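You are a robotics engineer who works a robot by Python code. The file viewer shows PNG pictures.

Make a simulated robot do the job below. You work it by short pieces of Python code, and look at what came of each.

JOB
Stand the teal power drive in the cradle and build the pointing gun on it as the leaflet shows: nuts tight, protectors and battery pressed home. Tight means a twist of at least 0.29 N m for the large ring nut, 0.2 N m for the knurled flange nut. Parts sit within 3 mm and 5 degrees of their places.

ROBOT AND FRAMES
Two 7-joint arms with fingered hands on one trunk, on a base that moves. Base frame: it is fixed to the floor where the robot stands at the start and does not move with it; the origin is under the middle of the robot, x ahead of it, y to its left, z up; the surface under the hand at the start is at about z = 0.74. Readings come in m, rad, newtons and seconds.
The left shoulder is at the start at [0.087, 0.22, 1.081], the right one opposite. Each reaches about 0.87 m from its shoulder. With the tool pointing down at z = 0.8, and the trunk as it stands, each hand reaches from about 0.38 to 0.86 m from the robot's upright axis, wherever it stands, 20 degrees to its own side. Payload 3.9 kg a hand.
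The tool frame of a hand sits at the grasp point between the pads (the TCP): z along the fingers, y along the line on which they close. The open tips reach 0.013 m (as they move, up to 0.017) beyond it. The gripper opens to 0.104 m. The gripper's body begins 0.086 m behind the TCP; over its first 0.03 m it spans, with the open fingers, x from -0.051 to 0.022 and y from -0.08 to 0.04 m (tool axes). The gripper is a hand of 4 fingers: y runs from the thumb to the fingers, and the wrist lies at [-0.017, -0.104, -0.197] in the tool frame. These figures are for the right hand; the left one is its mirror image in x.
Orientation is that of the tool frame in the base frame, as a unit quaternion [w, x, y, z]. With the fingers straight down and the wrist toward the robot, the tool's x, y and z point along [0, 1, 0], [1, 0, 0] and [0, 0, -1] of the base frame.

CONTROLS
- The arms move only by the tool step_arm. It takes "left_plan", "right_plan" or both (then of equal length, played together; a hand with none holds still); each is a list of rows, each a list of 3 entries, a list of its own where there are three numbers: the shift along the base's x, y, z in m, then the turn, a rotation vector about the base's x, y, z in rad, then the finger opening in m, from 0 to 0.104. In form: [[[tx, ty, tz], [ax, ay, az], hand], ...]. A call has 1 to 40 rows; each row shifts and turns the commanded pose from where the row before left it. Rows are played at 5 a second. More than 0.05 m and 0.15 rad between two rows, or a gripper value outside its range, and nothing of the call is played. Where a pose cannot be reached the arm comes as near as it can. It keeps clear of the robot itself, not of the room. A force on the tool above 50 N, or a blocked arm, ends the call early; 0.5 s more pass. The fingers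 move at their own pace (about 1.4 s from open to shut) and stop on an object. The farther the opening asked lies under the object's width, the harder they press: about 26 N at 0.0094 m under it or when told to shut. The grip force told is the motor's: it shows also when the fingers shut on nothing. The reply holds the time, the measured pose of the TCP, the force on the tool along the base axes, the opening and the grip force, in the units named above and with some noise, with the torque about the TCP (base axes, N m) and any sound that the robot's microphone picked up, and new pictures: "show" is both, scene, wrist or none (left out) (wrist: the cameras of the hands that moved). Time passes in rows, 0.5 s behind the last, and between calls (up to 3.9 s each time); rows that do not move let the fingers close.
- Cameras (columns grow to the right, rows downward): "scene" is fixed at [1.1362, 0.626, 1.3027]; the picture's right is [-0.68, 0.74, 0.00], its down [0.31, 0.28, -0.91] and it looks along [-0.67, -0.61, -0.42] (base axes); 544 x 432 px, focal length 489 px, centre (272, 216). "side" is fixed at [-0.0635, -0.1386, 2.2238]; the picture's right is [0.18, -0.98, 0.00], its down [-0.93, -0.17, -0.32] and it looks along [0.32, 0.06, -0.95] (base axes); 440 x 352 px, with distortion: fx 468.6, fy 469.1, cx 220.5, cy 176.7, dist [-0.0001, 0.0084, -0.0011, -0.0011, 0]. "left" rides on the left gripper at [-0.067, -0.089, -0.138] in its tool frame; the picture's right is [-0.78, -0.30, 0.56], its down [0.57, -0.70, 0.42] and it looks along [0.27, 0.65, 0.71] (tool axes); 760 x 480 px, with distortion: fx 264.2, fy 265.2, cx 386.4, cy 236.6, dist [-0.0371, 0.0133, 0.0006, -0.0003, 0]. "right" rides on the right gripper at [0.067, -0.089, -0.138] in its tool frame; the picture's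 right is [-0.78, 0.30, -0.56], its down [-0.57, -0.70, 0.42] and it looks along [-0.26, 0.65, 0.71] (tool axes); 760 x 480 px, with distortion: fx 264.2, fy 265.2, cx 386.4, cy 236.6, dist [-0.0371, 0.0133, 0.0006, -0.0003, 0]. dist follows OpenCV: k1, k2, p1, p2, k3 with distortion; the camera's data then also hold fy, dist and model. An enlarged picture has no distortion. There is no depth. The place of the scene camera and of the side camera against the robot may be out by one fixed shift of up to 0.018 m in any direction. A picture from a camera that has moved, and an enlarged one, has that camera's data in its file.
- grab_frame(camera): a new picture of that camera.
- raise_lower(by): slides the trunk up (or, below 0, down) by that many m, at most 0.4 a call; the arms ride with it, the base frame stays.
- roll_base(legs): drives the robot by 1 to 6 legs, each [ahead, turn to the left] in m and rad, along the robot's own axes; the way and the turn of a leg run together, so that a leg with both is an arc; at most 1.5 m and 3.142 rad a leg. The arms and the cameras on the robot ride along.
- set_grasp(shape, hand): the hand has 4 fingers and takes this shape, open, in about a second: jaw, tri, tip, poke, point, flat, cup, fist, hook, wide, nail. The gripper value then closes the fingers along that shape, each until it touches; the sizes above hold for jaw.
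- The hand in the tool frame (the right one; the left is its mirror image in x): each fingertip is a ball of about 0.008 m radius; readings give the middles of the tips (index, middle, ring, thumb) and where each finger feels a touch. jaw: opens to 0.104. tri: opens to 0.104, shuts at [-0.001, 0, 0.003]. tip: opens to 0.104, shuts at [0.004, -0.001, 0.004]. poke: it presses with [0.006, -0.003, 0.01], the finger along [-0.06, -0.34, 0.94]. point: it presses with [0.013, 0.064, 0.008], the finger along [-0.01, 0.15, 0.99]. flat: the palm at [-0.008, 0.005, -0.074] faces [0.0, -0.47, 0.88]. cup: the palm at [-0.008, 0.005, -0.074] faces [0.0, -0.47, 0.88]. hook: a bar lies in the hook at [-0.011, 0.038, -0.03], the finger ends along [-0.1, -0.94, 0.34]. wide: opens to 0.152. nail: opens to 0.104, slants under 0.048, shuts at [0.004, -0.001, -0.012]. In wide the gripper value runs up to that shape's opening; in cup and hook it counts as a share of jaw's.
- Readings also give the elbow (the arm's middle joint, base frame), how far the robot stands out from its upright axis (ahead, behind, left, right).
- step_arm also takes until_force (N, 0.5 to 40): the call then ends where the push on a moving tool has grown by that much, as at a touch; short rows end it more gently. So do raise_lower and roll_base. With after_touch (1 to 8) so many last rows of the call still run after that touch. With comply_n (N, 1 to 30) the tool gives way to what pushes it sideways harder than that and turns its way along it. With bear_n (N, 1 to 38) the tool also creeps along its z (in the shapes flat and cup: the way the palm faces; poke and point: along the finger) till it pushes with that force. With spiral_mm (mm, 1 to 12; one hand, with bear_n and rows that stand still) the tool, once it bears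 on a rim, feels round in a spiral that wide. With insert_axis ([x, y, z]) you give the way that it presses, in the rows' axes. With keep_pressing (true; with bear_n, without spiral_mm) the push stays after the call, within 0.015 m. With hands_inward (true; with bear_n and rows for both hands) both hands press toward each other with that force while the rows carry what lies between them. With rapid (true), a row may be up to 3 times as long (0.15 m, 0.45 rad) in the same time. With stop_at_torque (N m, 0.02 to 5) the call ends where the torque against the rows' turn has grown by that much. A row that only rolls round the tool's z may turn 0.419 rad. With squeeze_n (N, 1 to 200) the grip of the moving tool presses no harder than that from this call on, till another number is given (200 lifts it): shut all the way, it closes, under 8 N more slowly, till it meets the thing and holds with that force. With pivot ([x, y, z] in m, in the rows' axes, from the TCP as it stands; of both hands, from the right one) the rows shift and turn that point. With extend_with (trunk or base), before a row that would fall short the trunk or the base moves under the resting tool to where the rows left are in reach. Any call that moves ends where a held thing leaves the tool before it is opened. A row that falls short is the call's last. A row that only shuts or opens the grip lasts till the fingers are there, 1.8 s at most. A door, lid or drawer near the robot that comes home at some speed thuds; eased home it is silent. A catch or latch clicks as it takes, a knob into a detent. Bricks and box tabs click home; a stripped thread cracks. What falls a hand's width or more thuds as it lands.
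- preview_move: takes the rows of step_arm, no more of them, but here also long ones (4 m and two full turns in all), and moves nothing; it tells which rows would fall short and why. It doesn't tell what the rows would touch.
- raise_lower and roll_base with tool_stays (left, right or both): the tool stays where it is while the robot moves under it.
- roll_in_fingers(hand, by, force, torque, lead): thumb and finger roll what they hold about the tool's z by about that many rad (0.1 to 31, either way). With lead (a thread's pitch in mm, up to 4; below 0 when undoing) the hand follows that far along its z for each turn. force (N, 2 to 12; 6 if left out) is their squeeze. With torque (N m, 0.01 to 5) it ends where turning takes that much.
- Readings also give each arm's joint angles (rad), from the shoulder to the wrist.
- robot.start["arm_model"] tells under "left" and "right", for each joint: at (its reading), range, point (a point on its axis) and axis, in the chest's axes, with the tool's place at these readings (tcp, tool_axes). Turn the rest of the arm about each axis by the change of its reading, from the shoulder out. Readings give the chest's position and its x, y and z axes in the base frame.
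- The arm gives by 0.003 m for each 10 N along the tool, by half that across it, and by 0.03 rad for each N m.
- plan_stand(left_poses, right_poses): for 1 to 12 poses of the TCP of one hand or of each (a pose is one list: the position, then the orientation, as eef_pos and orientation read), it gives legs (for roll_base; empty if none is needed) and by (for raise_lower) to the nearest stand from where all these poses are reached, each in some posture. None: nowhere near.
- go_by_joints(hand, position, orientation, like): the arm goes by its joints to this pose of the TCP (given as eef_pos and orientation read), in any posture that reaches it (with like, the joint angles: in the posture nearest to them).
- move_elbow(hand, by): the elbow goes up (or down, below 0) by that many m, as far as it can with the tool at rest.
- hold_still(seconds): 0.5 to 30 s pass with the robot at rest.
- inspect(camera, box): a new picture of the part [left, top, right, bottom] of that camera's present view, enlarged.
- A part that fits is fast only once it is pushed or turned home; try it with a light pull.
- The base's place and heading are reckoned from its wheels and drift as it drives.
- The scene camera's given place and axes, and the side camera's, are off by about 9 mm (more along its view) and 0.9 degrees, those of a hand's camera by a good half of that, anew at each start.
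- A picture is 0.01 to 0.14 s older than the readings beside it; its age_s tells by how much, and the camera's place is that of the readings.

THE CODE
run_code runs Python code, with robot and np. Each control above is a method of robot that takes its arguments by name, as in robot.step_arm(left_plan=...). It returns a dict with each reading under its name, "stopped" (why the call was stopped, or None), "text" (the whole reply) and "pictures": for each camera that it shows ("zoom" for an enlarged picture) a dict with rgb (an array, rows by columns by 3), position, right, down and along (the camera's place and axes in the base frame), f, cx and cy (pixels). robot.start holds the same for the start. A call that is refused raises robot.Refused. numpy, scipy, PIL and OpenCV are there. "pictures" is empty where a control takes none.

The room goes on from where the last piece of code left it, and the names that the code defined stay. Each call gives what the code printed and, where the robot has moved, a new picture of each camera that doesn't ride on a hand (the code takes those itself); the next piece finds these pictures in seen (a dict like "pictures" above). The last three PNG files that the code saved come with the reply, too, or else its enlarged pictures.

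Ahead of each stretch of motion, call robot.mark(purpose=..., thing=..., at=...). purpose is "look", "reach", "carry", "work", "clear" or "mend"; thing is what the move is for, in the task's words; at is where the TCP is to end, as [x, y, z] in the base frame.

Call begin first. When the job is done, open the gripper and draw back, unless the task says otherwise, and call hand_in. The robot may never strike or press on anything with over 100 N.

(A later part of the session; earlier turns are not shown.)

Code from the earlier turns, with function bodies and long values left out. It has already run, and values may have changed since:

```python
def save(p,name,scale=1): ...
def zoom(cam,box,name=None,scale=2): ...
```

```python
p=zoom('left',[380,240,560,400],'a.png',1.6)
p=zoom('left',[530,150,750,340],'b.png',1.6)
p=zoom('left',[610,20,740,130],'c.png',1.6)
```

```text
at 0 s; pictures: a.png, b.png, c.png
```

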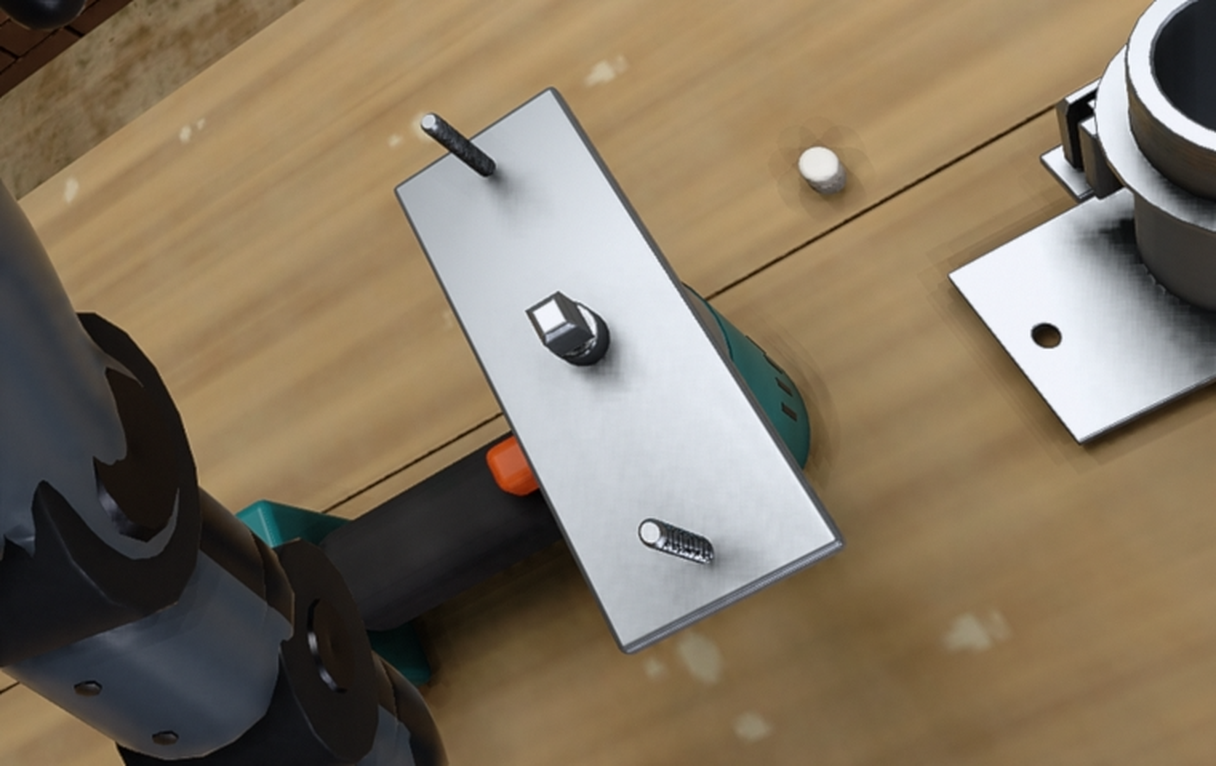

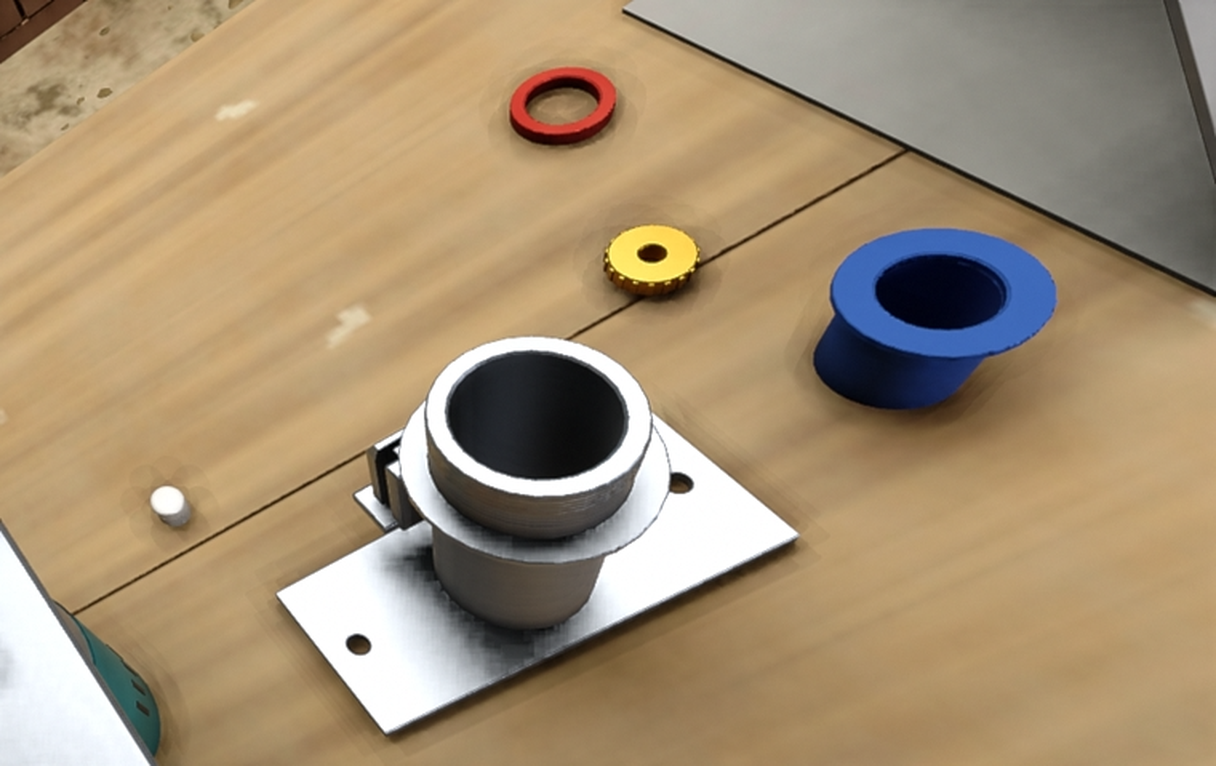

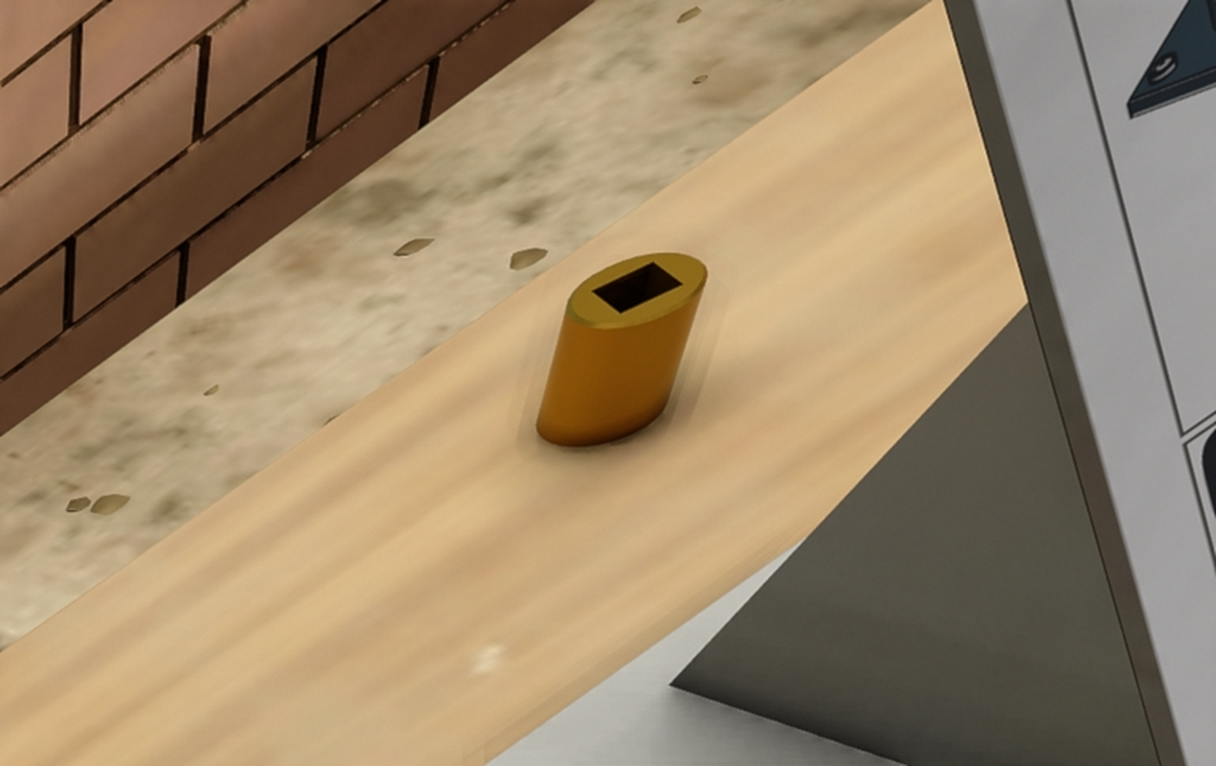

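```python
import time, pickle
from scipy.spatial.transform import Rotation as Rot
from scipy.optimize import least_squares
np.set_printoptions(precision=4,suppress=True,linewidth=160)
print(robot.start['arm_model'])
print([m for m in dir(robot) if not m.startswith('_')])
p=zoom('side',[345,85,375,115],'a.png',2.5)
p=zoom('side',[372,90,402,120],'b.png',2.5)
p=zoom('side',[318,80,350,112],'c.png',2.5)
print(p['f'],p['rgb'].shape)
```

```text
{'left': {'at': [0.9732, 0.80495, -0.23108, 2.02214, 0.89186, -2.0101, 0.77737], 'range': [[-1.15192, 2.96706], [-0.40143, 2.56563], [-2.56563, 2.56563], [0.03491, 2.51327], [-2.86234, 2.86234], [-2.00713, 2.00713], [-3.00197, 3.00197]], 'point': [[0.0698, 0.1536, 0.0001], [0.0868, 0.2205, 0.0087], [0.1496, 0.2732, -0.0198], [0.3151, 0.3839, -0.0667], [0.3711, 0.3256, 0.0124], [0.4657, 0.2224, 0.2071], [0.4988, 0.2224, 0.1631]], 'axis': [[0.0, -0.9554, -0.2955], [0.5625, -0.2443, 0.7899], [-0.7236, -0.6076, 0.3274], [0.2605, -0.6797, -0.6857], [-0.2595, 0.6348, -0.7278], [-0.5602, -0.7128, -0.422], [-0.6016, 0.0, 0.7988]], 'slides': [False, False, False, False, False, False, False], 'tcp': [0.5701, 0.2056, 0.0105], 'tool_axes': [[-0.0002, 1.0, -0.0001], [1.0, 0.0002, -0.0003], [-0.0003, -0.0001, -1.0]]}, 'right': {'at': [-0.06842, 1.71897, 0.41905, 1.8682, -1.53537, 1.24966, -2.78764], 'range': [[-1.15192, 2.96706], [-0.40143, 2.56563], [-2.56563, 2.56563], [0.03491, 2.51327], [-2.86234, 2.86234], [-2.00713, 2.00713], [-3.00197, 3.00197]], 'point': [[0.0698, -0.1535, 0.0001], [0.0684, -0.223, 0.0001], [0.0675, -0.3088, 0.013], [0.0934, -0.5077, 0.0531], [0.1995, -0.4996, 0.0913], [0.3912, -0.3655, 0.1442], [0.4243, -0.3655, 0.1002]], 'axis': [[0.0, -0.9553, 0.2956], [-0.9977, 0.0202, 0.0652], [-0.0104, -0.9889, 0.148], [-0.3444, 0.1425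, 0.928], [0.9006, 0.3293, 0.2836], [-0.2772, 0.9379, -0.2086], [0.6018, 0.0003, -0.7986]], 'slides': [False, False, False, False, False, False, False], 'tcp': [0.4956, -0.3487, -0.0524], 'tool_axes': [[-0.0004, 1.0, 0.0001], [1.0, 0.0004, 0.0], [0.0, 0.0001, -1.0]]}}
['Refused', 'start']
5147.4 (351, 440, 3)
at 0 s; pictures: a.png, b.png, c.png
```

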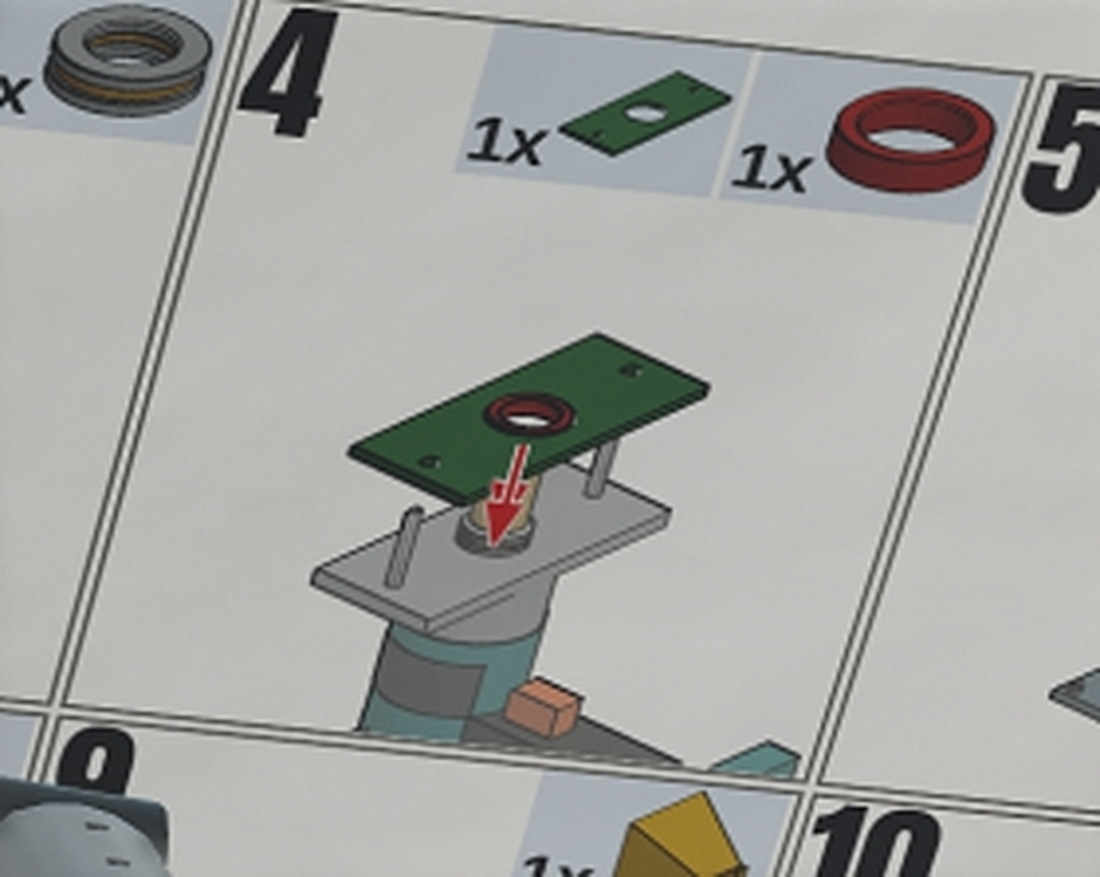

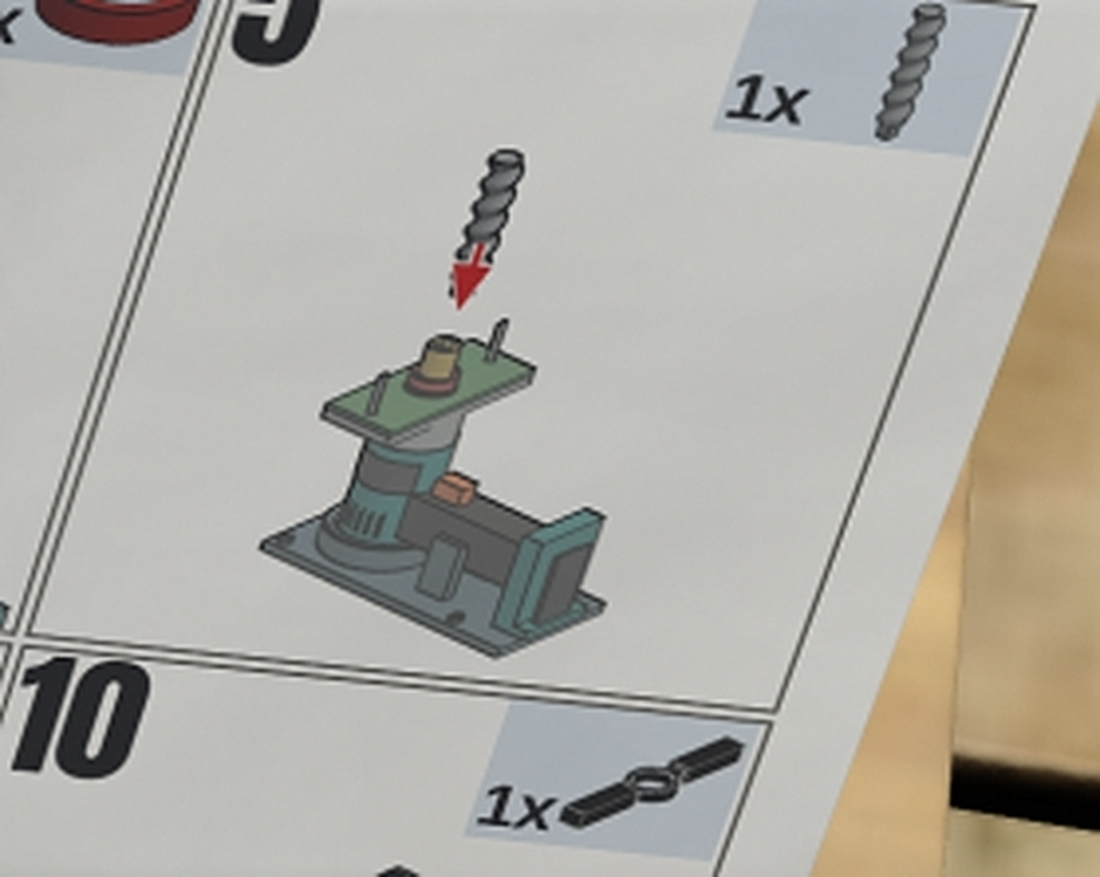

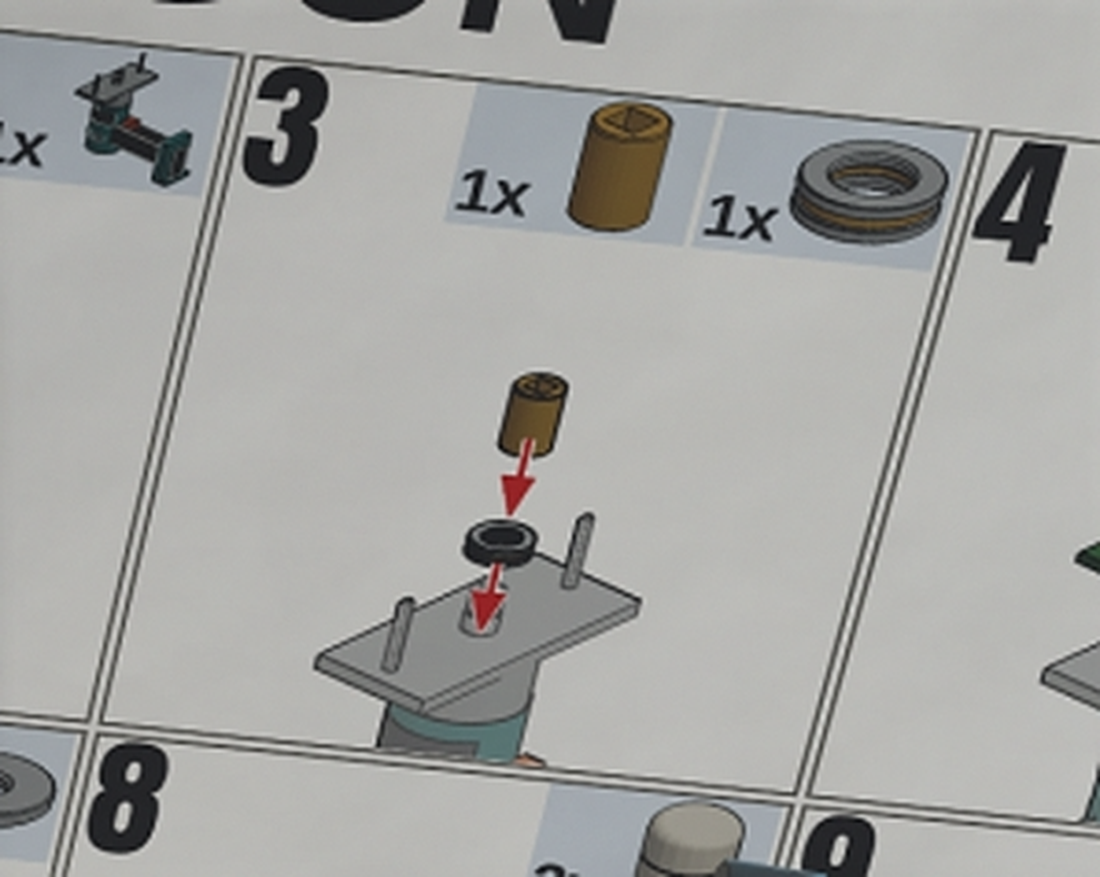

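```python
src='''
import numpy as np, cv2, pickle
from PIL import Image, ImageDraw
from scipy.spatial.transform import Rotation as Rot
from scipy.optimize import least_squares
PICS={}
COR={c:np.zeros(6) for c in ['scene','side','left','right']}
def keep(p,cam,name):
    p=dict(p); p['cam']=cam; PICS[name]=p; return p
def grab(cam,name):
    r=robot.grab_frame(camera=cam); return keep(r['pictures'][cam],cam,name)
def zm(cam,box,name):
    r=robot.inspect(camera=cam,box=[int(round(b)) for b in box]); return keep(r['pictures']['zoom'],cam,name)
def P_(p): return PICS[p] if isinstance(p,str) else p
def pose0(p):
    R=np.array([p['right'],p['down'],p['along']],float).T
    U,S,Vt=np.linalg.svd(R); return U@Vt,np.array(p['position'],float)
def pose(p,cor=None):
    p=P_(p); R,t=pose0(p); c=(COR if cor is None else cor)[p['cam']]
    R2,t2=R@Rot.from_rotvec(c[:3]).as_matrix(), t+R@c[3:]
    if 'adj' in p and cor is None:
        a=p['adj']; R2,t2=R2@Rot.from_rotvec(a[:3]).as_matrix(), t2+R2@a[3:]
    return R2,t2
def projRT(p,R,t,X):
    X=np.atleast_2d(np.asarray(X,float)); c=(X-t)@R
    x=c[:,0]/c[:,2]; y=c[:,1]/c[:,2]
    if p.get('dist') is not None:
        k1,k2,p1,p2,k3=p['dist']; r2=x*x+y*y; s=1+k1*r2+k2*r2*r2+k3*r2**3
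        x,y=x*s+2*p1*x*y+p2*(r2+2*x*x), y*s+p1*(r2+2*y*y)+2*p2*x*y
    return np.stack([p['f']*x+p['cx'],p.get('fy',p['f'])*y+p['cy']],1)
def proj(p,X,cor=None):
    p=P_(p); R,t=pose(p,cor); return projRT(p,R,t,X)
def norm_xy(p,uv):
    uv=np.atleast_2d(np.asarray(uv,float))
    x=(uv[:,0]-p['cx'])/p['f']; y=(uv[:,1]-p['cy'])/p.get('fy',p['f'])
    if p.get('dist') is not None:
        k1,k2,p1,p2,k3=p['dist']; x0,y0=x.copy(),y.copy()
        for _ in range(25):
            r2=x*x+y*y; s=1+k1*r2+k2*r2*r2+k3*r2**3
            x,y=(x0-2*p1*x*y-p2*(r2+2*x*x))/s,(y0-p1*(r2+2*y*y)-2*p2*x*y)/s
    return np.stack([x,y,np.ones_like(x)],1)
def ray(p,uv,s=1,cor=None):
    p=P_(p); R,t=pose(p,cor); d=norm_xy(p,np.asarray(uv,float)/s)@R.T
    return t,d/np.linalg.norm(d,axis=1,keepdims=True)
def hit(p,uv,z,s=1):
    t,d=ray(p,uv,s); X=t+d*((z-t[2])/d[:,2])[:,None]
    return X[0] if np.ndim(uv)==1 else X
def tri(obs):
    A=np.zeros((3,3)); b=np.zeros(3); L=[]
    for o in obs:
        t,d=ray(o[0],o[1],o[2] if len(o)>2 else 1); d=d[0]; M=np.eye(3)-np.outer(d,d); A+=M; b+=M@t; L.append((t,M))
    X=np.linalg.solve(A,b); return X,np.array([np.linalg.norm(M@(X-t)) for t,M in L])*1000
def ortho(p,xr,yr,z,res):
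    p=P_(p); xs=np.arange(xr[1]-res/2,xr[0],-res); ys=np.arange(yr[1]-res/2,yr[0],-res)
    X,Y=np.meshgrid(xs,ys,indexing='ij'); W=np.stack([X.ravel(),Y.ravel(),np.full(X.size,z)],1)
    R,t=pose(p); c=(W-t)@R; uv=projRT(p,R,t,W)-0.5
    uv[(c[:,2]<0.01)|(np.hypot(c[:,0],c[:,1])>2.0*c[:,2])]=-100
    return cv2.remap(p['rgb'],uv[:,0].reshape(X.shape).astype('f4'),uv[:,1].reshape(X.shape).astype('f4'),cv2.INTER_CUBIC)
def grid(img,xr,yr,res,step):
    im=Image.fromarray(img); d=ImageDraw.Draw(im,'RGBA')
    for x in np.arange(np.ceil(xr[0]/step)*step,xr[1],step):
        v=(xr[1]-x)/res; d.line([0,v,im.width,v],fill=(0,255,255,70)); d.text((2,v),'%.3f'%x,fill=(255,0,255,255))
    for y in np.arange(np.ceil(yr[0]/step)*step,yr[1],step):
        u=(yr[1]-y)/res; d.line([u,0,u,im.height],fill=(0,255,255,70)); d.text((u+2,2),'%.3f'%y,fill=(255,0,255,255))
    return np.array(im)
def circ(c,r,n=72):
    a=np.linspace(0,2*np.pi,n+1); return np.array(c,float)+np.stack([r*np.cos(a),r*np.sin(a),0*a],1)
def rect(c,lx,ly,yaw):
    q=np.array([[1,1,0],[1,-1,0],[-1,-1,0],[-1,1,0],[1,1,0]])*np.array([lx/2,ly/2,0]); return np.array(c,float)+Rot.from_euler('z',yaw).apply(q)
def show(p,name,s=1,lines=(),pts=(),crop=None,gam=1):
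    p=P_(p); a=p['rgb']
    if gam!=1: a=(255*(a/255.)**gam).astype('u1')
    im=Image.fromarray(a); im=im.resize((int(round(im.width*s)),int(round(im.height*s))),Image.LANCZOS); d=ImageDraw.Draw(im)
    cols=[(255,0,255),(0,255,255),(0,255,0),(255,255,0),(255,0,0)]
    for i,L in enumerate(lines): d.line([tuple(q) for q in proj(p,L)*s-0.5],fill=cols[i%5],width=1)
    for X in pts:
        u,v=proj(p,X)[0]*s-0.5; d.line([u-6,v,u+6,v],fill=(255,0,255)); d.line([u,v-6,u,v+6],fill=(255,0,255))
    if crop is not None: im=im.crop(crop)
    im.save(name); return im
'''
open('/workdir/runs/start0/geo.py','w').write(src); exec(src)
for c in ['scene','side','left','right']: grab(c,c+'0')
xr=(0.15,0.9); yr=(-0.65,0.55); res=0.001
for c,n in zip(['side','scene','left'],'abc'):
    Image.fromarray(grid(ortho(c+'0',xr,yr,0.74,res),xr,yr,res,0.1)).save(n+'.png')
```

```text
at 0 s; pictures: a.png, b.png, c.png
```

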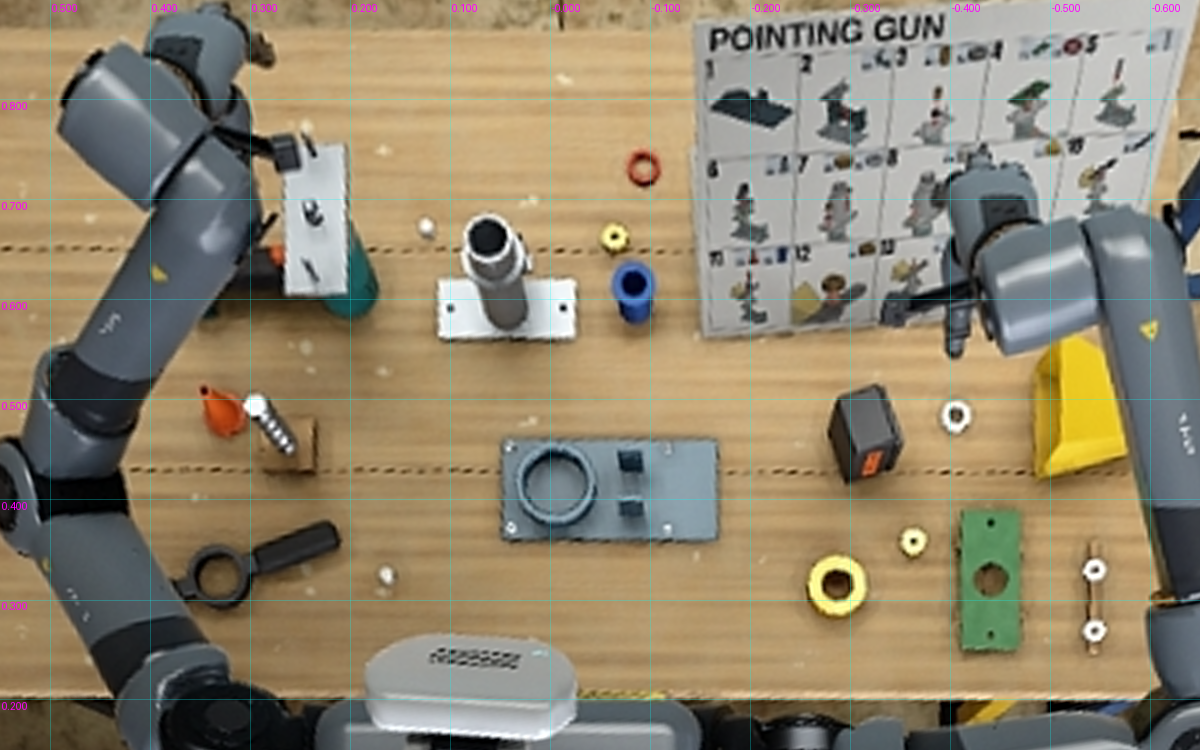

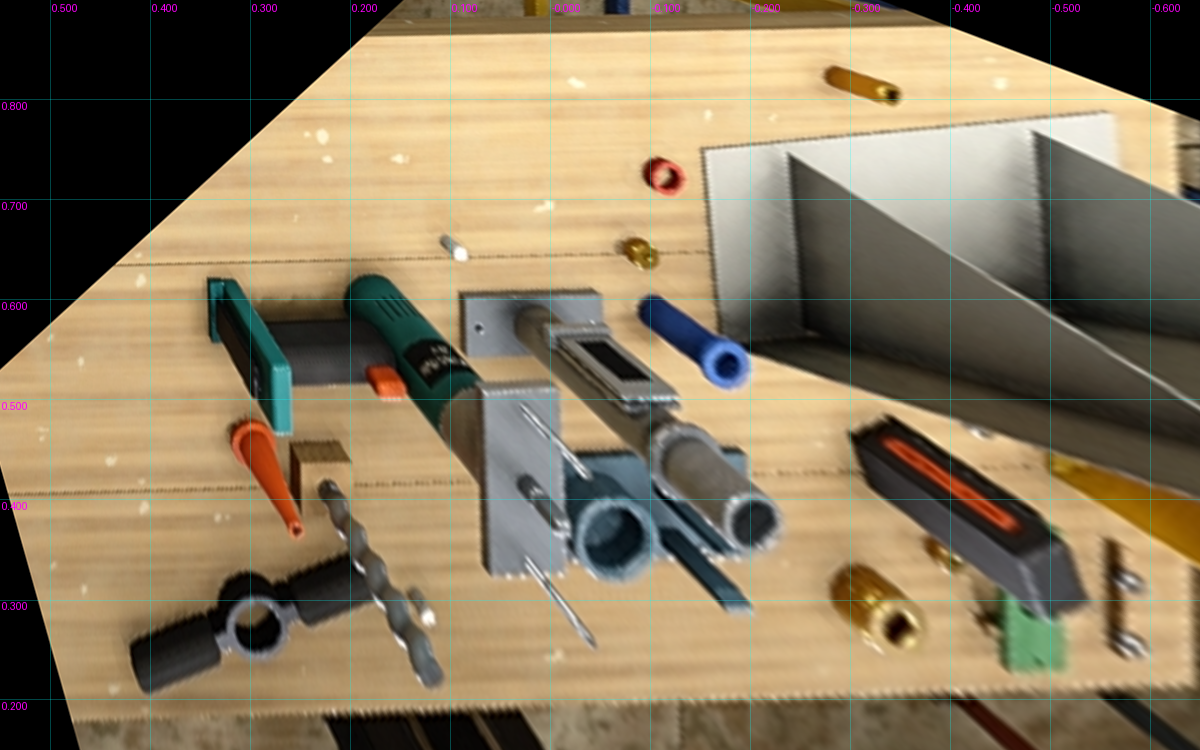

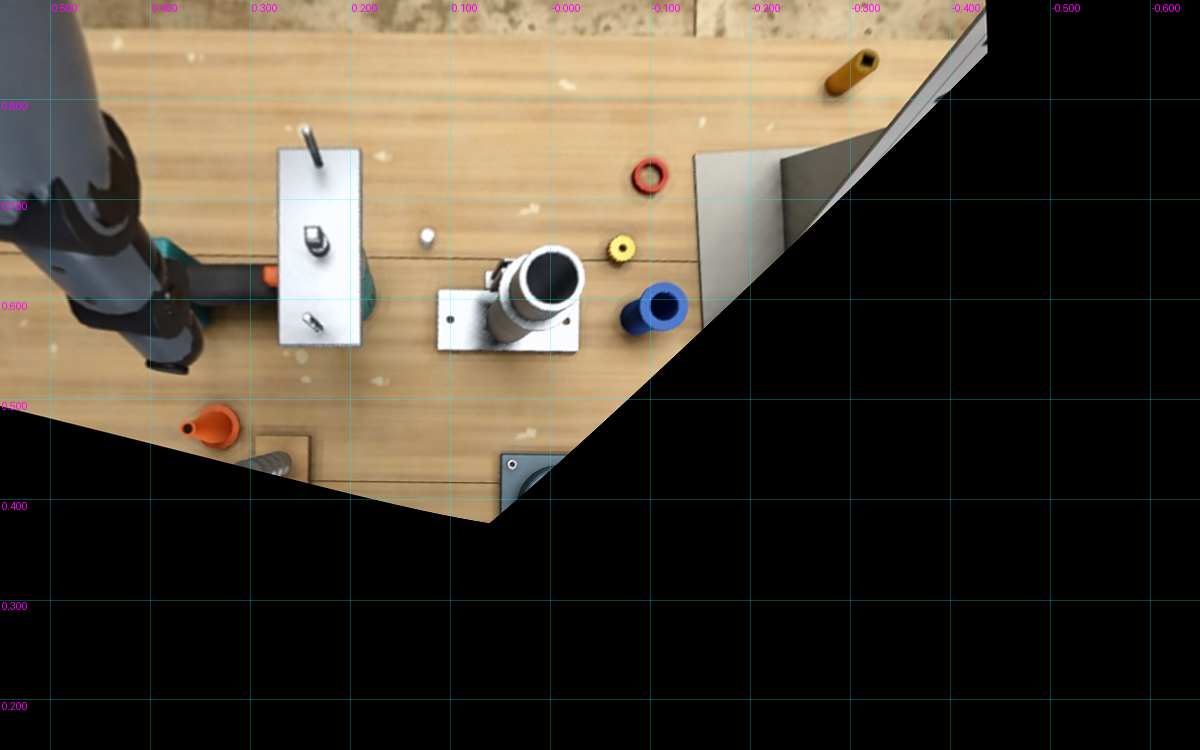

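```python
src2='''
SZ={'scene':(544,432),'side':(440,352),'left':(760,480),'right':(760,480)}
def mosaic(cam,name,k,box=None):
    W,H=SZ[cam]
    if box is None: box=[0,0,W,H]
    box=[max(0,box[0]),max(0,box[1]),min(W,box[2]),min(H,box[3])]
    w,h=int(W/k),int(H/k)
    nx=max(1,int(np.ceil((box[2]-box[0]-w)/(w*0.92)))+1); ny=max(1,int(np.ceil((box[3]-box[1]-h)/(h*0.92)))+1)
    T=[]
    for y in np.linspace(box[1],max(box[1],box[3]-h),ny):
        for x in np.linspace(box[0],max(box[0],box[2]-w),nx):
            x0=int(min(x,W-w)); y0=int(min(y,H-h))
            T.append(robot.inspect(camera=cam,box=[x0,y0,x0+w,y0+h])['pictures']['zoom'])
    f=float(np.median([t['f'] for t in T]))
    x0=min(-t['cx']/t['f'] for t in T); x1=max((t['rgb'].shape[1]-t['cx'])/t['f'] for t in T)
    y0=min(-t['cy']/t['f'] for t in T); y1=max((t['rgb'].shape[0]-t['cy'])/t['f'] for t in T)
    cx,cy=-x0*f,-y0*f; Wm,Hm=int((x1-x0)*f),int((y1-y0)*f)
    acc=np.zeros((Hm,Wm,3),'f4'); wt=np.zeros((Hm,Wm),'f4')
    for t in T:
        s=f/t['f']; M=np.array([[s,0,cx-s*t['cx']+0.5*s-0.5],[0,s,cy-s*t['cy']+0.5*s-0.5]])
        hh,ww=t['rgb'].shape[:2]; m=np.minimum.outer(np.minimum(np.arange(hh),np.arange(hh)[::-1]),np.minimum(np.arange(ww),np.arange(ww)[::-1])).astype('f4').clip(0,25)
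        mw=cv2.warpAffine(m,M,(Wm,Hm)); acc+=cv2.warpAffine(t['rgb'].astype('f4'),M,(Wm,Hm),flags=cv2.INTER_CUBIC,borderMode=cv2.BORDER_REPLICATE)*mw[...,None]; wt+=mw
    p={k_:np.mean([t[k_] for t in T],0) for k_ in ['position','right','down','along']}
    p.update(rgb=(acc/np.maximum(wt,1e-3)[...,None]).clip(0,255).astype('u1'),f=f,cx=cx,cy=cy,spread=np.std([t['position'] for t in T],0))
    return keep(p,cam,name)
def crop(p,X,half,name,s=None,lines=(),pts=(),gam=1,out='v'):
    """crop of picture p around world point X (half size in m); kept as picture out, already scaled"""
    p=P_(p); R,t=pose(p); c=(np.array(X,float)-t)@R; u,v=proj(p,X)[0]; h=half*p['f']/c[2]
    N=s or 900; k=N/(2*h); u0,v0=u-h,v-h
    M=np.array([[k,0,-k*u0+0.5*k-0.5],[0,k,-k*v0+0.5*k-0.5]])
    q=dict(p); q['rgb']=cv2.warpAffine(p['rgb'] if k>0.7 else cv2.GaussianBlur(p['rgb'],(0,0),0.4/k),M,(N,N),flags=cv2.INTER_CUBIC); q['f']=p['f']*k; q['cx']=(p['cx']-u0)*k; q['cy']=(p['cy']-v0)*k
    if 'fy' in p: q['fy']=p['fy']*k
    PICS[out]=q
    if name: return show(q,name,1,lines,pts,gam=gam)
    return q
'''
open('geo.py','a').write(src2); exec(src2)
t0=time.time()
for cam,k,box in [('side',6,[30,40,420,275]),('scene',5,[0,150,544,432]),('left',3,[320,0,760,480]),('right',3,[0,0,480,480])]:
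    p=mosaic(cam,cam+'M',k,box); print(cam,p['rgb'].shape,p['f'],p['spread'],time.time()-t0)
xr=(0.15,0.9); yr=(-0.65,0.55); res=0.001
Image.fromarray(grid(ortho('rightM',xr,yr,0.74,res),xr,yr,res,0.1)).save('a.png')
show('sideM','b.png',0.65)
show('rightM','c.png',0.8)
```

```text
side (1416, 2349, 3) 2822.6 [0. 0. 0.] 16.680359363555908
scene (1416, 2732, 3) 2456.4 [0. 0. 0.] 30.519411325454712
left (1433, 1319, 3) 771.2 [0. 0. 0.] 36.061230421066284
right (1433, 1437, 3) 771.95 [0. 0. 0.] 42.3422155380249
at 0 s; pictures: a.png, b.png, c.png
```

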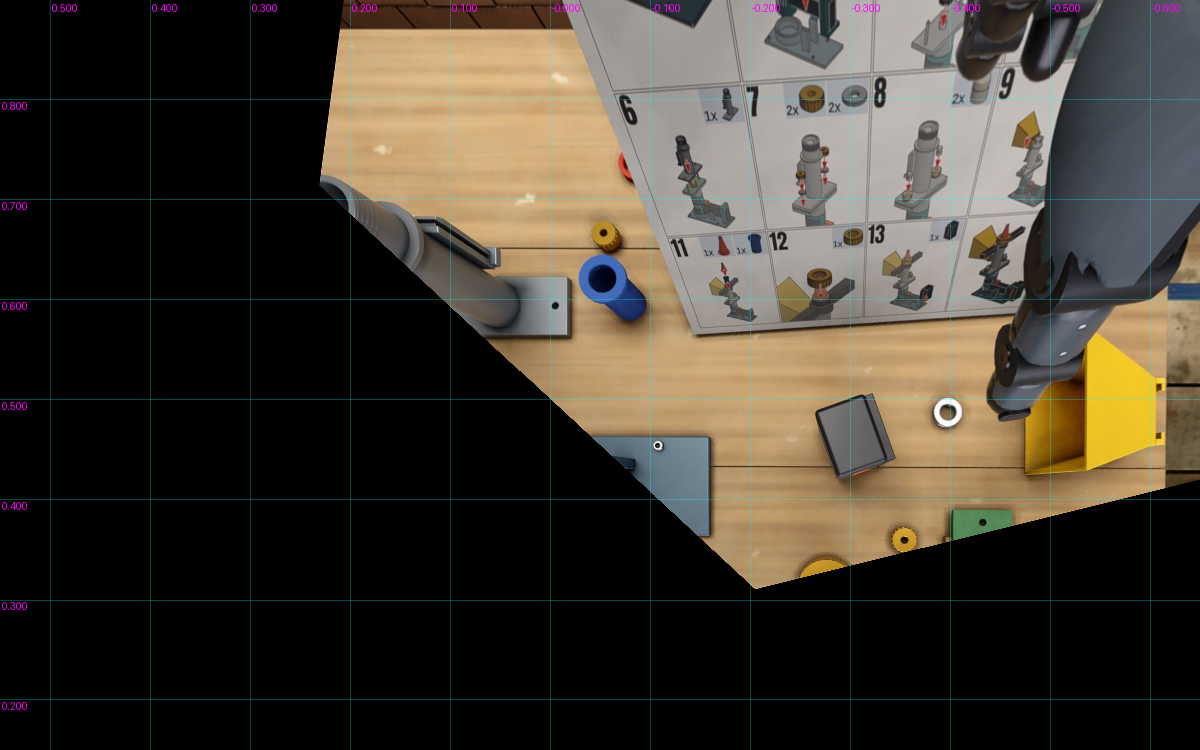

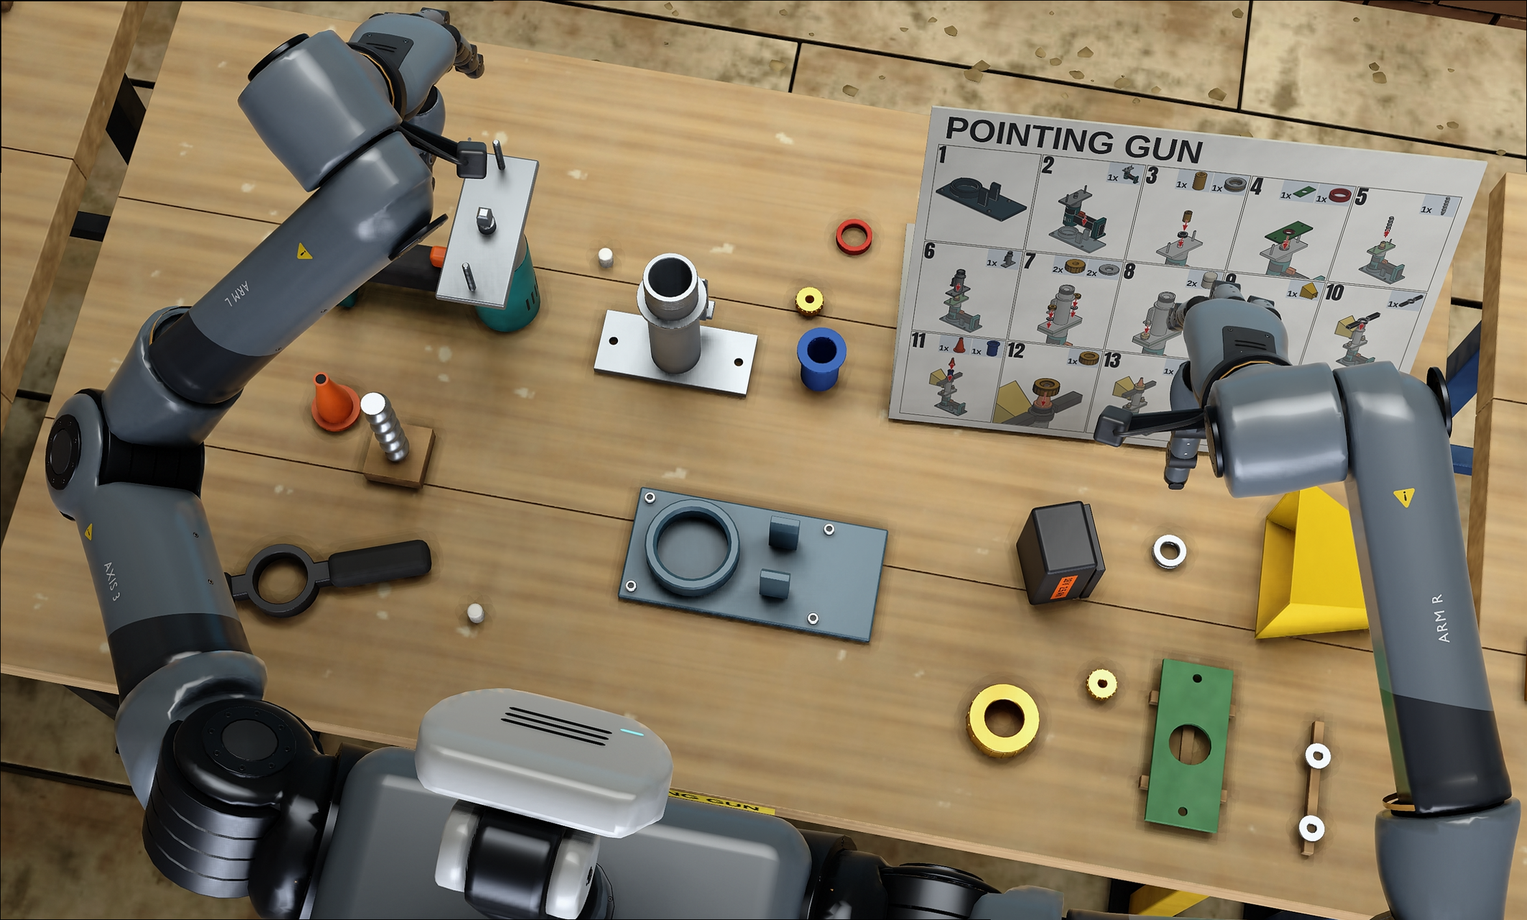

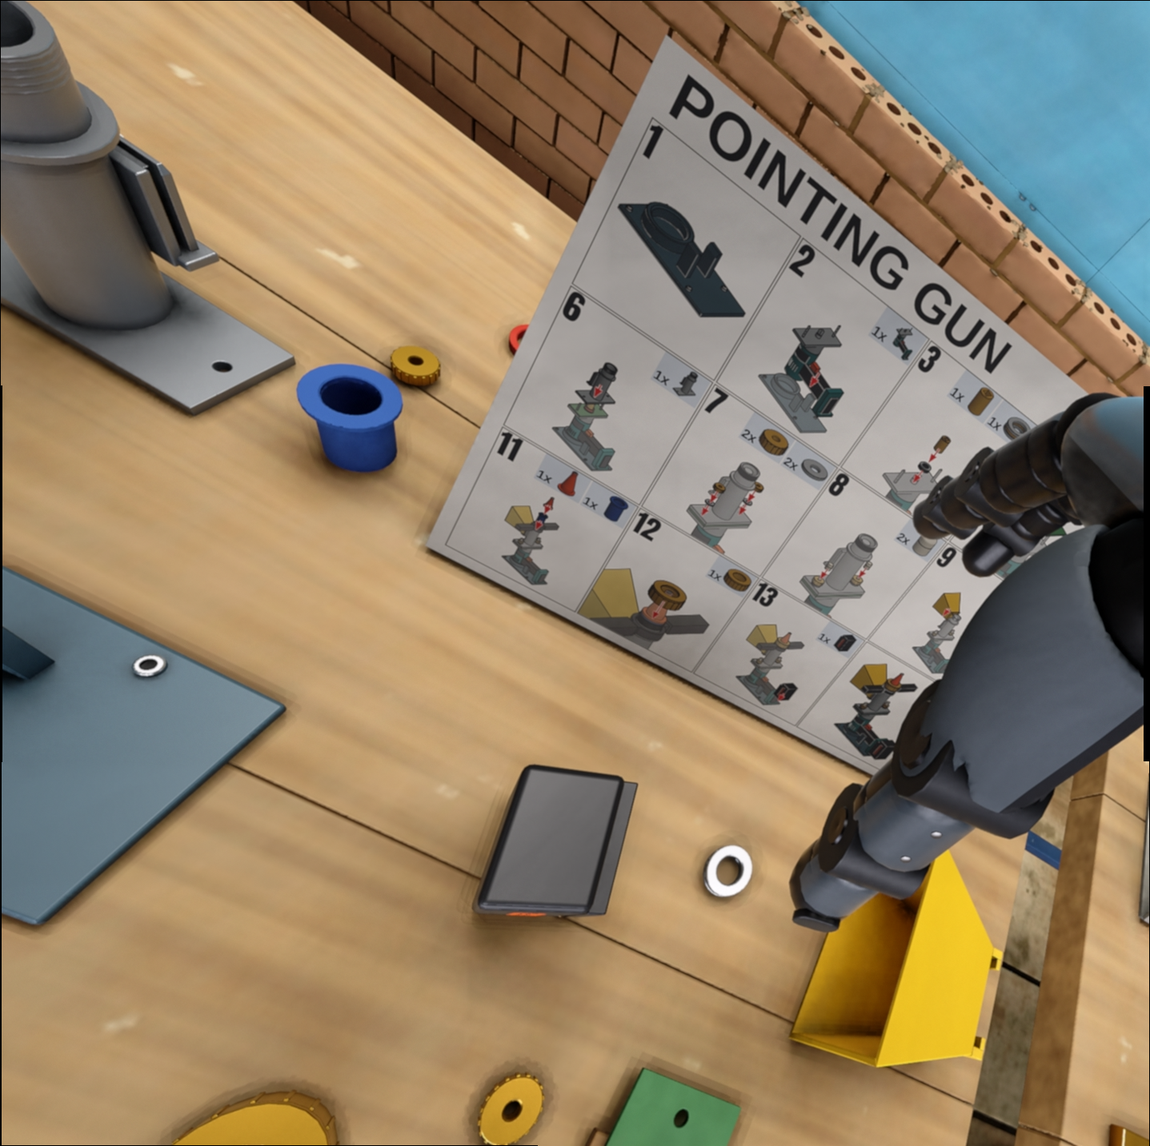

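```python
for c in ['left','right']:
    print(c,PICS[c+'0']['position'],PICS[c+'M']['position'],robot.grab_frame(camera=c)['pictures'][c]['position'],PICS[c+'0']['along'],PICS[c+'M']['along'])
r=robot.grab_frame(camera='left'); print(r.keys()); print(r['text'])
src3='''
from scipy.sparse import lil_matrix
OBS=[]; PTS={}; TAB=set(); ZT=[0.74]; PRI={}
CAMS=['scene','side','left','right']
def BA(verbose=True,sp=0.0003,sr=0.0008,zprior=(0.74,0.01)):
    names=sorted({o[1] for o in OBS}); ni={n:i for i,n in enumerate(names)}
    pics=sorted({o[0] for o in OBS}); grp=sorted({PICS[p].get('grp',p) for p in pics if PICS[p]['cam'] in('left','right')}); gi={g:i for i,g in enumerate(grp)}
    by={p:[o for o in OBS if o[0]==p] for p in pics}
    dat={p:(np.array([ni[o[1]] for o in by[p]]),np.array([o[2] for o in by[p]]),np.array([o[3] for o in by[p]]),pose0(PICS[p])) for p in pics}
    tab=np.array([ni[n] for n in names if n in TAB],int); o1=25+6*len(grp)
    x0=np.concatenate([COR[c] for c in CAMS]+[[ZT[0]]]+[np.zeros(6)]*len(grp)+[PTS[n] for n in names])
    S={'scene':[.012]*3+[.014]*3,'side':[.012]*3+[.014]*3,'left':[.007]*3+[.004]*3,'right':[.007]*3+[.004]*3}
    Sv=np.concatenate([S[c] for c in CAMS]); Sg=np.tile([sr]*3+[sp]*3,len(grp))
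    pri=[(ni[n],np.array(v[0]),np.array(v[1])) for n,v in PRI.items() if n in ni]
    def parts(x):
        X=x[o1:].reshape(-1,3); out=[]
        for p in pics:
            i,uv,sg,(R,t)=dat[p]; P=PICS[p]; k=CAMS.index(P['cam']); c=x[6*k:6*k+6]
            R2,t2=R@Rot.from_rotvec(c[:3]).as_matrix(),t+R@c[3:]
            if k>1:
                g=gi[P.get('grp',p)]; a=x[25+6*g:31+6*g]; R2,t2=R2@Rot.from_rotvec(a[:3]).as_matrix(),t2+R2@a[3:]
            e=(projRT(P,R2,t2,X[i])-uv)/sg[:,None]; n=np.linalg.norm(e,axis=1,keepdims=True)+1e-9
            out.append((e*np.sqrt(4*np.log1p(n*n/4))/n,e))
        return X,out
    def f(x):
        X,out=parts(x)
        return np.concatenate([o[0].ravel() for o in out]+[x[:24]/Sv,[(x[24]-zprior[0])/zprior[1]],x[25:o1]/Sg,(X[tab,2]-x[24])/0.0001]+[(X[i]-m)/s for i,m,s in pri])
    n=len(x0); rows=len(f(x0)); J=lil_matrix((rows,n),dtype=int); r=0
    for p in pics:
        P=PICS[p]; k=CAMS.index(P['cam'])
        for i in dat[p][0]:
            J[r:r+2,6*k:6*k+6]=1; J[r:r+2,o1+3*i:o1+3*i+3]=1
            if k>1: g=gi[P.get('grp',p)]; J[r:r+2,25+6*g:31+6*g]=1
            r+=2
    for j in range(o1): J[r,j]=1; r+=1
    for i in tab: J[r,24]=1; J[r,o1+3*i+2]=1; r+=1
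    for i,m,s in pri:
        for j in range(3): J[r,o1+3*i+j]=1; r+=1
    from scipy.optimize._numdiff import approx_derivative,group_columns
    from scipy.sparse.linalg import spsolve
    import scipy.sparse as sps
    J=J.tocsr(); G=group_columns(J); x=x0; lam=1e-6; F=f(x)
    for it in range(40):
        Jx=approx_derivative(f,x,method='2-point',abs_step=1e-7,sparsity=(J,G),f0=F).tocsc(); H=(Jx.T@Jx).tocsc(); g=Jx.T@F
        while True:
            dx=-spsolve(H+lam*sps.diags(H.diagonal()),g); F2=f(x+dx)
            if F2@F2<=F@F or lam>1e3: break
            lam*=10
        done=F@F-F2@F2<1e-3; x=x+dx; F=F2; lam=max(lam/10,1e-12)
        if done: break
    for k,c in enumerate(CAMS): COR[c]=x[6*k:6*k+6].copy()
    ZT[0]=x[24]; X,out=parts(x)
    for nme,i in ni.items(): PTS[nme]=X[i].copy()
    for p,P in PICS.items():
        g=P.get('grp',p)
        if g in gi and P['cam'] in('left','right'): P['adj']=x[25+6*gi[g]:31+6*gi[g]].copy()
    if verbose:
        E=np.zeros((n,25)); E[:25]=np.eye(25); sd=np.sqrt(np.diag(sps.linalg.splu(H).solve(E)[:25]))
        for k,c in enumerate(CAMS): print(c,'rot mrad',(COR[c][:3]*1e3).round(1),'mm',(COR[c][3:]*1e3).round(1),'sd',(sd[6*k:6*k+6]*1e3).round(1))
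        print('table z %.4f +- %.4f'%(ZT[0],sd[24]),'cost',round(F@F,1),'n',len(F)-n)
        if verbose>1:
          for p,o in zip(pics,out):
            e=np.linalg.norm(o[1],axis=1); print(' ',p,len(e),'med %.2f'%np.median(e),[(by[p][j][1],round(e[j],1)) for j in np.where(e>4)[0]][:6], (PICS[p].get('adj',np.zeros(6))*1e3).round(1))
    return {(p,by[p][j][1]):np.linalg.norm(o[1][j]) for p,o in zip(pics,out) for j in range(len(o[1]))}
'''
open('geo.py','a').write(src3); exec(src3)
man={'A':dict(side=(564,79),scene=(576,83),left=(567,85),right=(559,78)),
'B':dict(side=(384,151),scene=(400,159),left=(382,156),right=(382,149)),
'C':dict(side=(528,201),scene=(544,207),left=(529,209),right=(525,199)),
'D':dict(side=(527,421),left=(526,433)),'E':dict(side=(379,372),left=(379,381)),
'hh1':dict(side=(450,308),scene=(479,328),left=(450,319)),'hh2':dict(side=(564,308),left=(566,321),right=(555,305)),
'cs1':dict(side=(511,447),left=(512,464)),'cs2':dict(side=(668,448),right=(657,445)),
'nut1':dict(side=(614,236),left=(622,248),right=(603,232),scene=(643,257)),'nut2':dict(side=(913,541),right=(904,540)),
'gh1':dict(side=(990,523),right=(982,522)),'gh2':dict(side=(990,634),scene=(1037,657)),
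'noz':dict(side=(205,391),left=(187,428),scene=(296,530)),'stat':dict(side=(633,283),left=(664,306),right=(602,278),scene=(724,364)),
'st1':dict(side=(305,260),left=(307,317),scene=(591,642)),'bar':dict(side=(488,237),left=(550,276),scene=(753,521)),
'rn':dict(side=(836,584),scene=(900,627)),'w1':dict(side=(1094,569),scene=(1130,580)),'w2':dict(side=(1094,631),scene=(1131,645)),
'hd':dict(side=(222,574),scene=(258,626)),'cpl':dict(left=(867,60),scene=(891,95))}
for n,d in man.items():
    ob=[]
    for c,(u,v) in d.items():
        uv=proj(c+'M',[0.9-v/1000,0.55-u/1000,0.74])[0]; OBS.append((c+'M',n,uv,2.5)); ob.append((c+'M',uv))
    PTS[n]=tri(ob)[0]
TAB|=set('ABCDE')
e=BA(2)
for n in man: print(n,PTS[n])
```

```text
left [0.4815 0.1384 1.2204] [0.4815 0.1384 1.2204] [0.4815 0.1384 1.2204] [ 0.6486  0.2647 -0.7137] [ 0.6486  0.2647 -0.7137]
right [ 0.4076 -0.2815  1.1576] [ 0.4076 -0.2815  1.1576] [ 0.4076 -0.2815  1.1576] [ 0.6485 -0.2646 -0.7137] [ 0.6485 -0.2646 -0.7137]
dict_keys(['stopped', 'text', 'taken', 'pictures'])
taken
scene rot mrad [-1.4  6.3 21.3] mm [13.1  4.6 -4.6] sd [6.6 4.8 4.7 5.5 6.9 7.9]
side rot mrad [-1.9 -2.1  1.3] mm [-4.2 -2.4  5.5] sd [5.4 5.5 4.4 8.4 8.2 9. ]
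left rot mrad [-6.4 -6.4 -1.9] mm [ 1.4 -2.8  8.3] sd [4.6 5.  4.5 3.2 3.1 3. ]
right rot mrad [ 2.1 -6.  -0. ] mm [ 1.6  3.3 -7.7] sd [5.3 5.3 4.5 3.3 3.3 3.2]
table z 0.7466 +- 0.0046 cost 35.8 n 57
  leftM 14 med 0.41 [] [-0.1 -0.1 -0.   0.  -0.   0. ]
  rightM 9 med 0.41 [] [ 0.  -0.1 -0.   0.   0.  -0. ]
  sceneM 15 med 0.39 [] [0. 0. 0. 0. 0. 0.]
  sideM 21 med 0.41 [] [0. 0. 0. 0. 0. 0.]
A [ 0.813  -0.0076  0.7466]
B [0.7425 0.1706 0.7466]
C [0.6924 0.0276 0.7466]
D [0.4747 0.029  0.7466]
E [0.524  0.1737 0.7466]
hh1 [0.5837 0.104  0.7544]
hh2 [ 0.5833 -0.0076  0.7524]
cs1 [0.4454 0.0441 0.7559]
cs2 [ 0.4453 -0.1103  0.7555]
nut1 [ 0.6514 -0.0576  0.7577]
nut2 [ 0.3534 -0.3522  0.7522]
gh1 [ 0.3714 -0.4288  0.7512]
gh2 [ 0.2604 -0.4276  0.7587]
noz [0.4787 0.3265 0.8155]
stat [ 0.5877 -0.0783  0.796 ]
st1 [0.549  0.2028 0.9261]
bar [0.5839 0.0479 0.8959]
rn [ 0.3079 -0.2759  0.7685]
w1 [ 0.3251 -0.5307  0.755 ]
w2 [ 0.2634 -0.5302  0.7551]
hd [0.3185 0.3291 0.7615]
cpl [ 0.8146 -0.2679  0.7794]
at 0 s; pictures: none, as the robot has not moved
```

```python
def sheet(items,name,N=600,cols=None,gam=1):
    ims=[]
    for i,it in enumerate(items):
        p,X,h=it[:3]; L=it[3] if len(it)>3 else (); Q=it[4] if len(it)>4 else ()
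        crop(p,X,h,None,s=N,out='v%d'%i); ims.append(show('v%d'%i,'/tmp/t.png',1,L,Q,gam=gam))
    cols=cols or len(ims); rows=-(-len(ims)//cols); S=Image.new('RGB',(cols*N,rows*N))
    for i,im in enumerate(ims): S.paste(im,((i%cols)*N,(i//cols)*N))
    S.save(name); SH[name]=(N,cols,[PICS['v%d'%i] for i in range(len(ims))])
SH={}
def at(name,u,v):
    N,cols,Ps=SH[name]; i=int(u//N)+cols*int(v//N); return (Ps[i],(u%N,v%N))
def T(*uvs,name='a.png'):
    X,e=tri([at(name,*q) for q in uvs]); return X,e.round(1)
def Hh(u,v,z,name='a.png'):
    p,uv=at(name,u,v); return hit(p,uv,z)
D=[0.605,0.203,0.89]
sheet([('sideM',D,0.09),('sceneM',D,0.09),('leftM',D,0.09)],'a.png',N=640)
sheet([('sceneM',[0.6,0.26,0.81],0.12),('sideM',[0.405,-0.05,0.76],0.12),('sceneM',[0.405,-0.03,0.77],0.10)],'b.png',N=640)
```

```text
at 0 s; pictures: a.png, t.png, b.png
```

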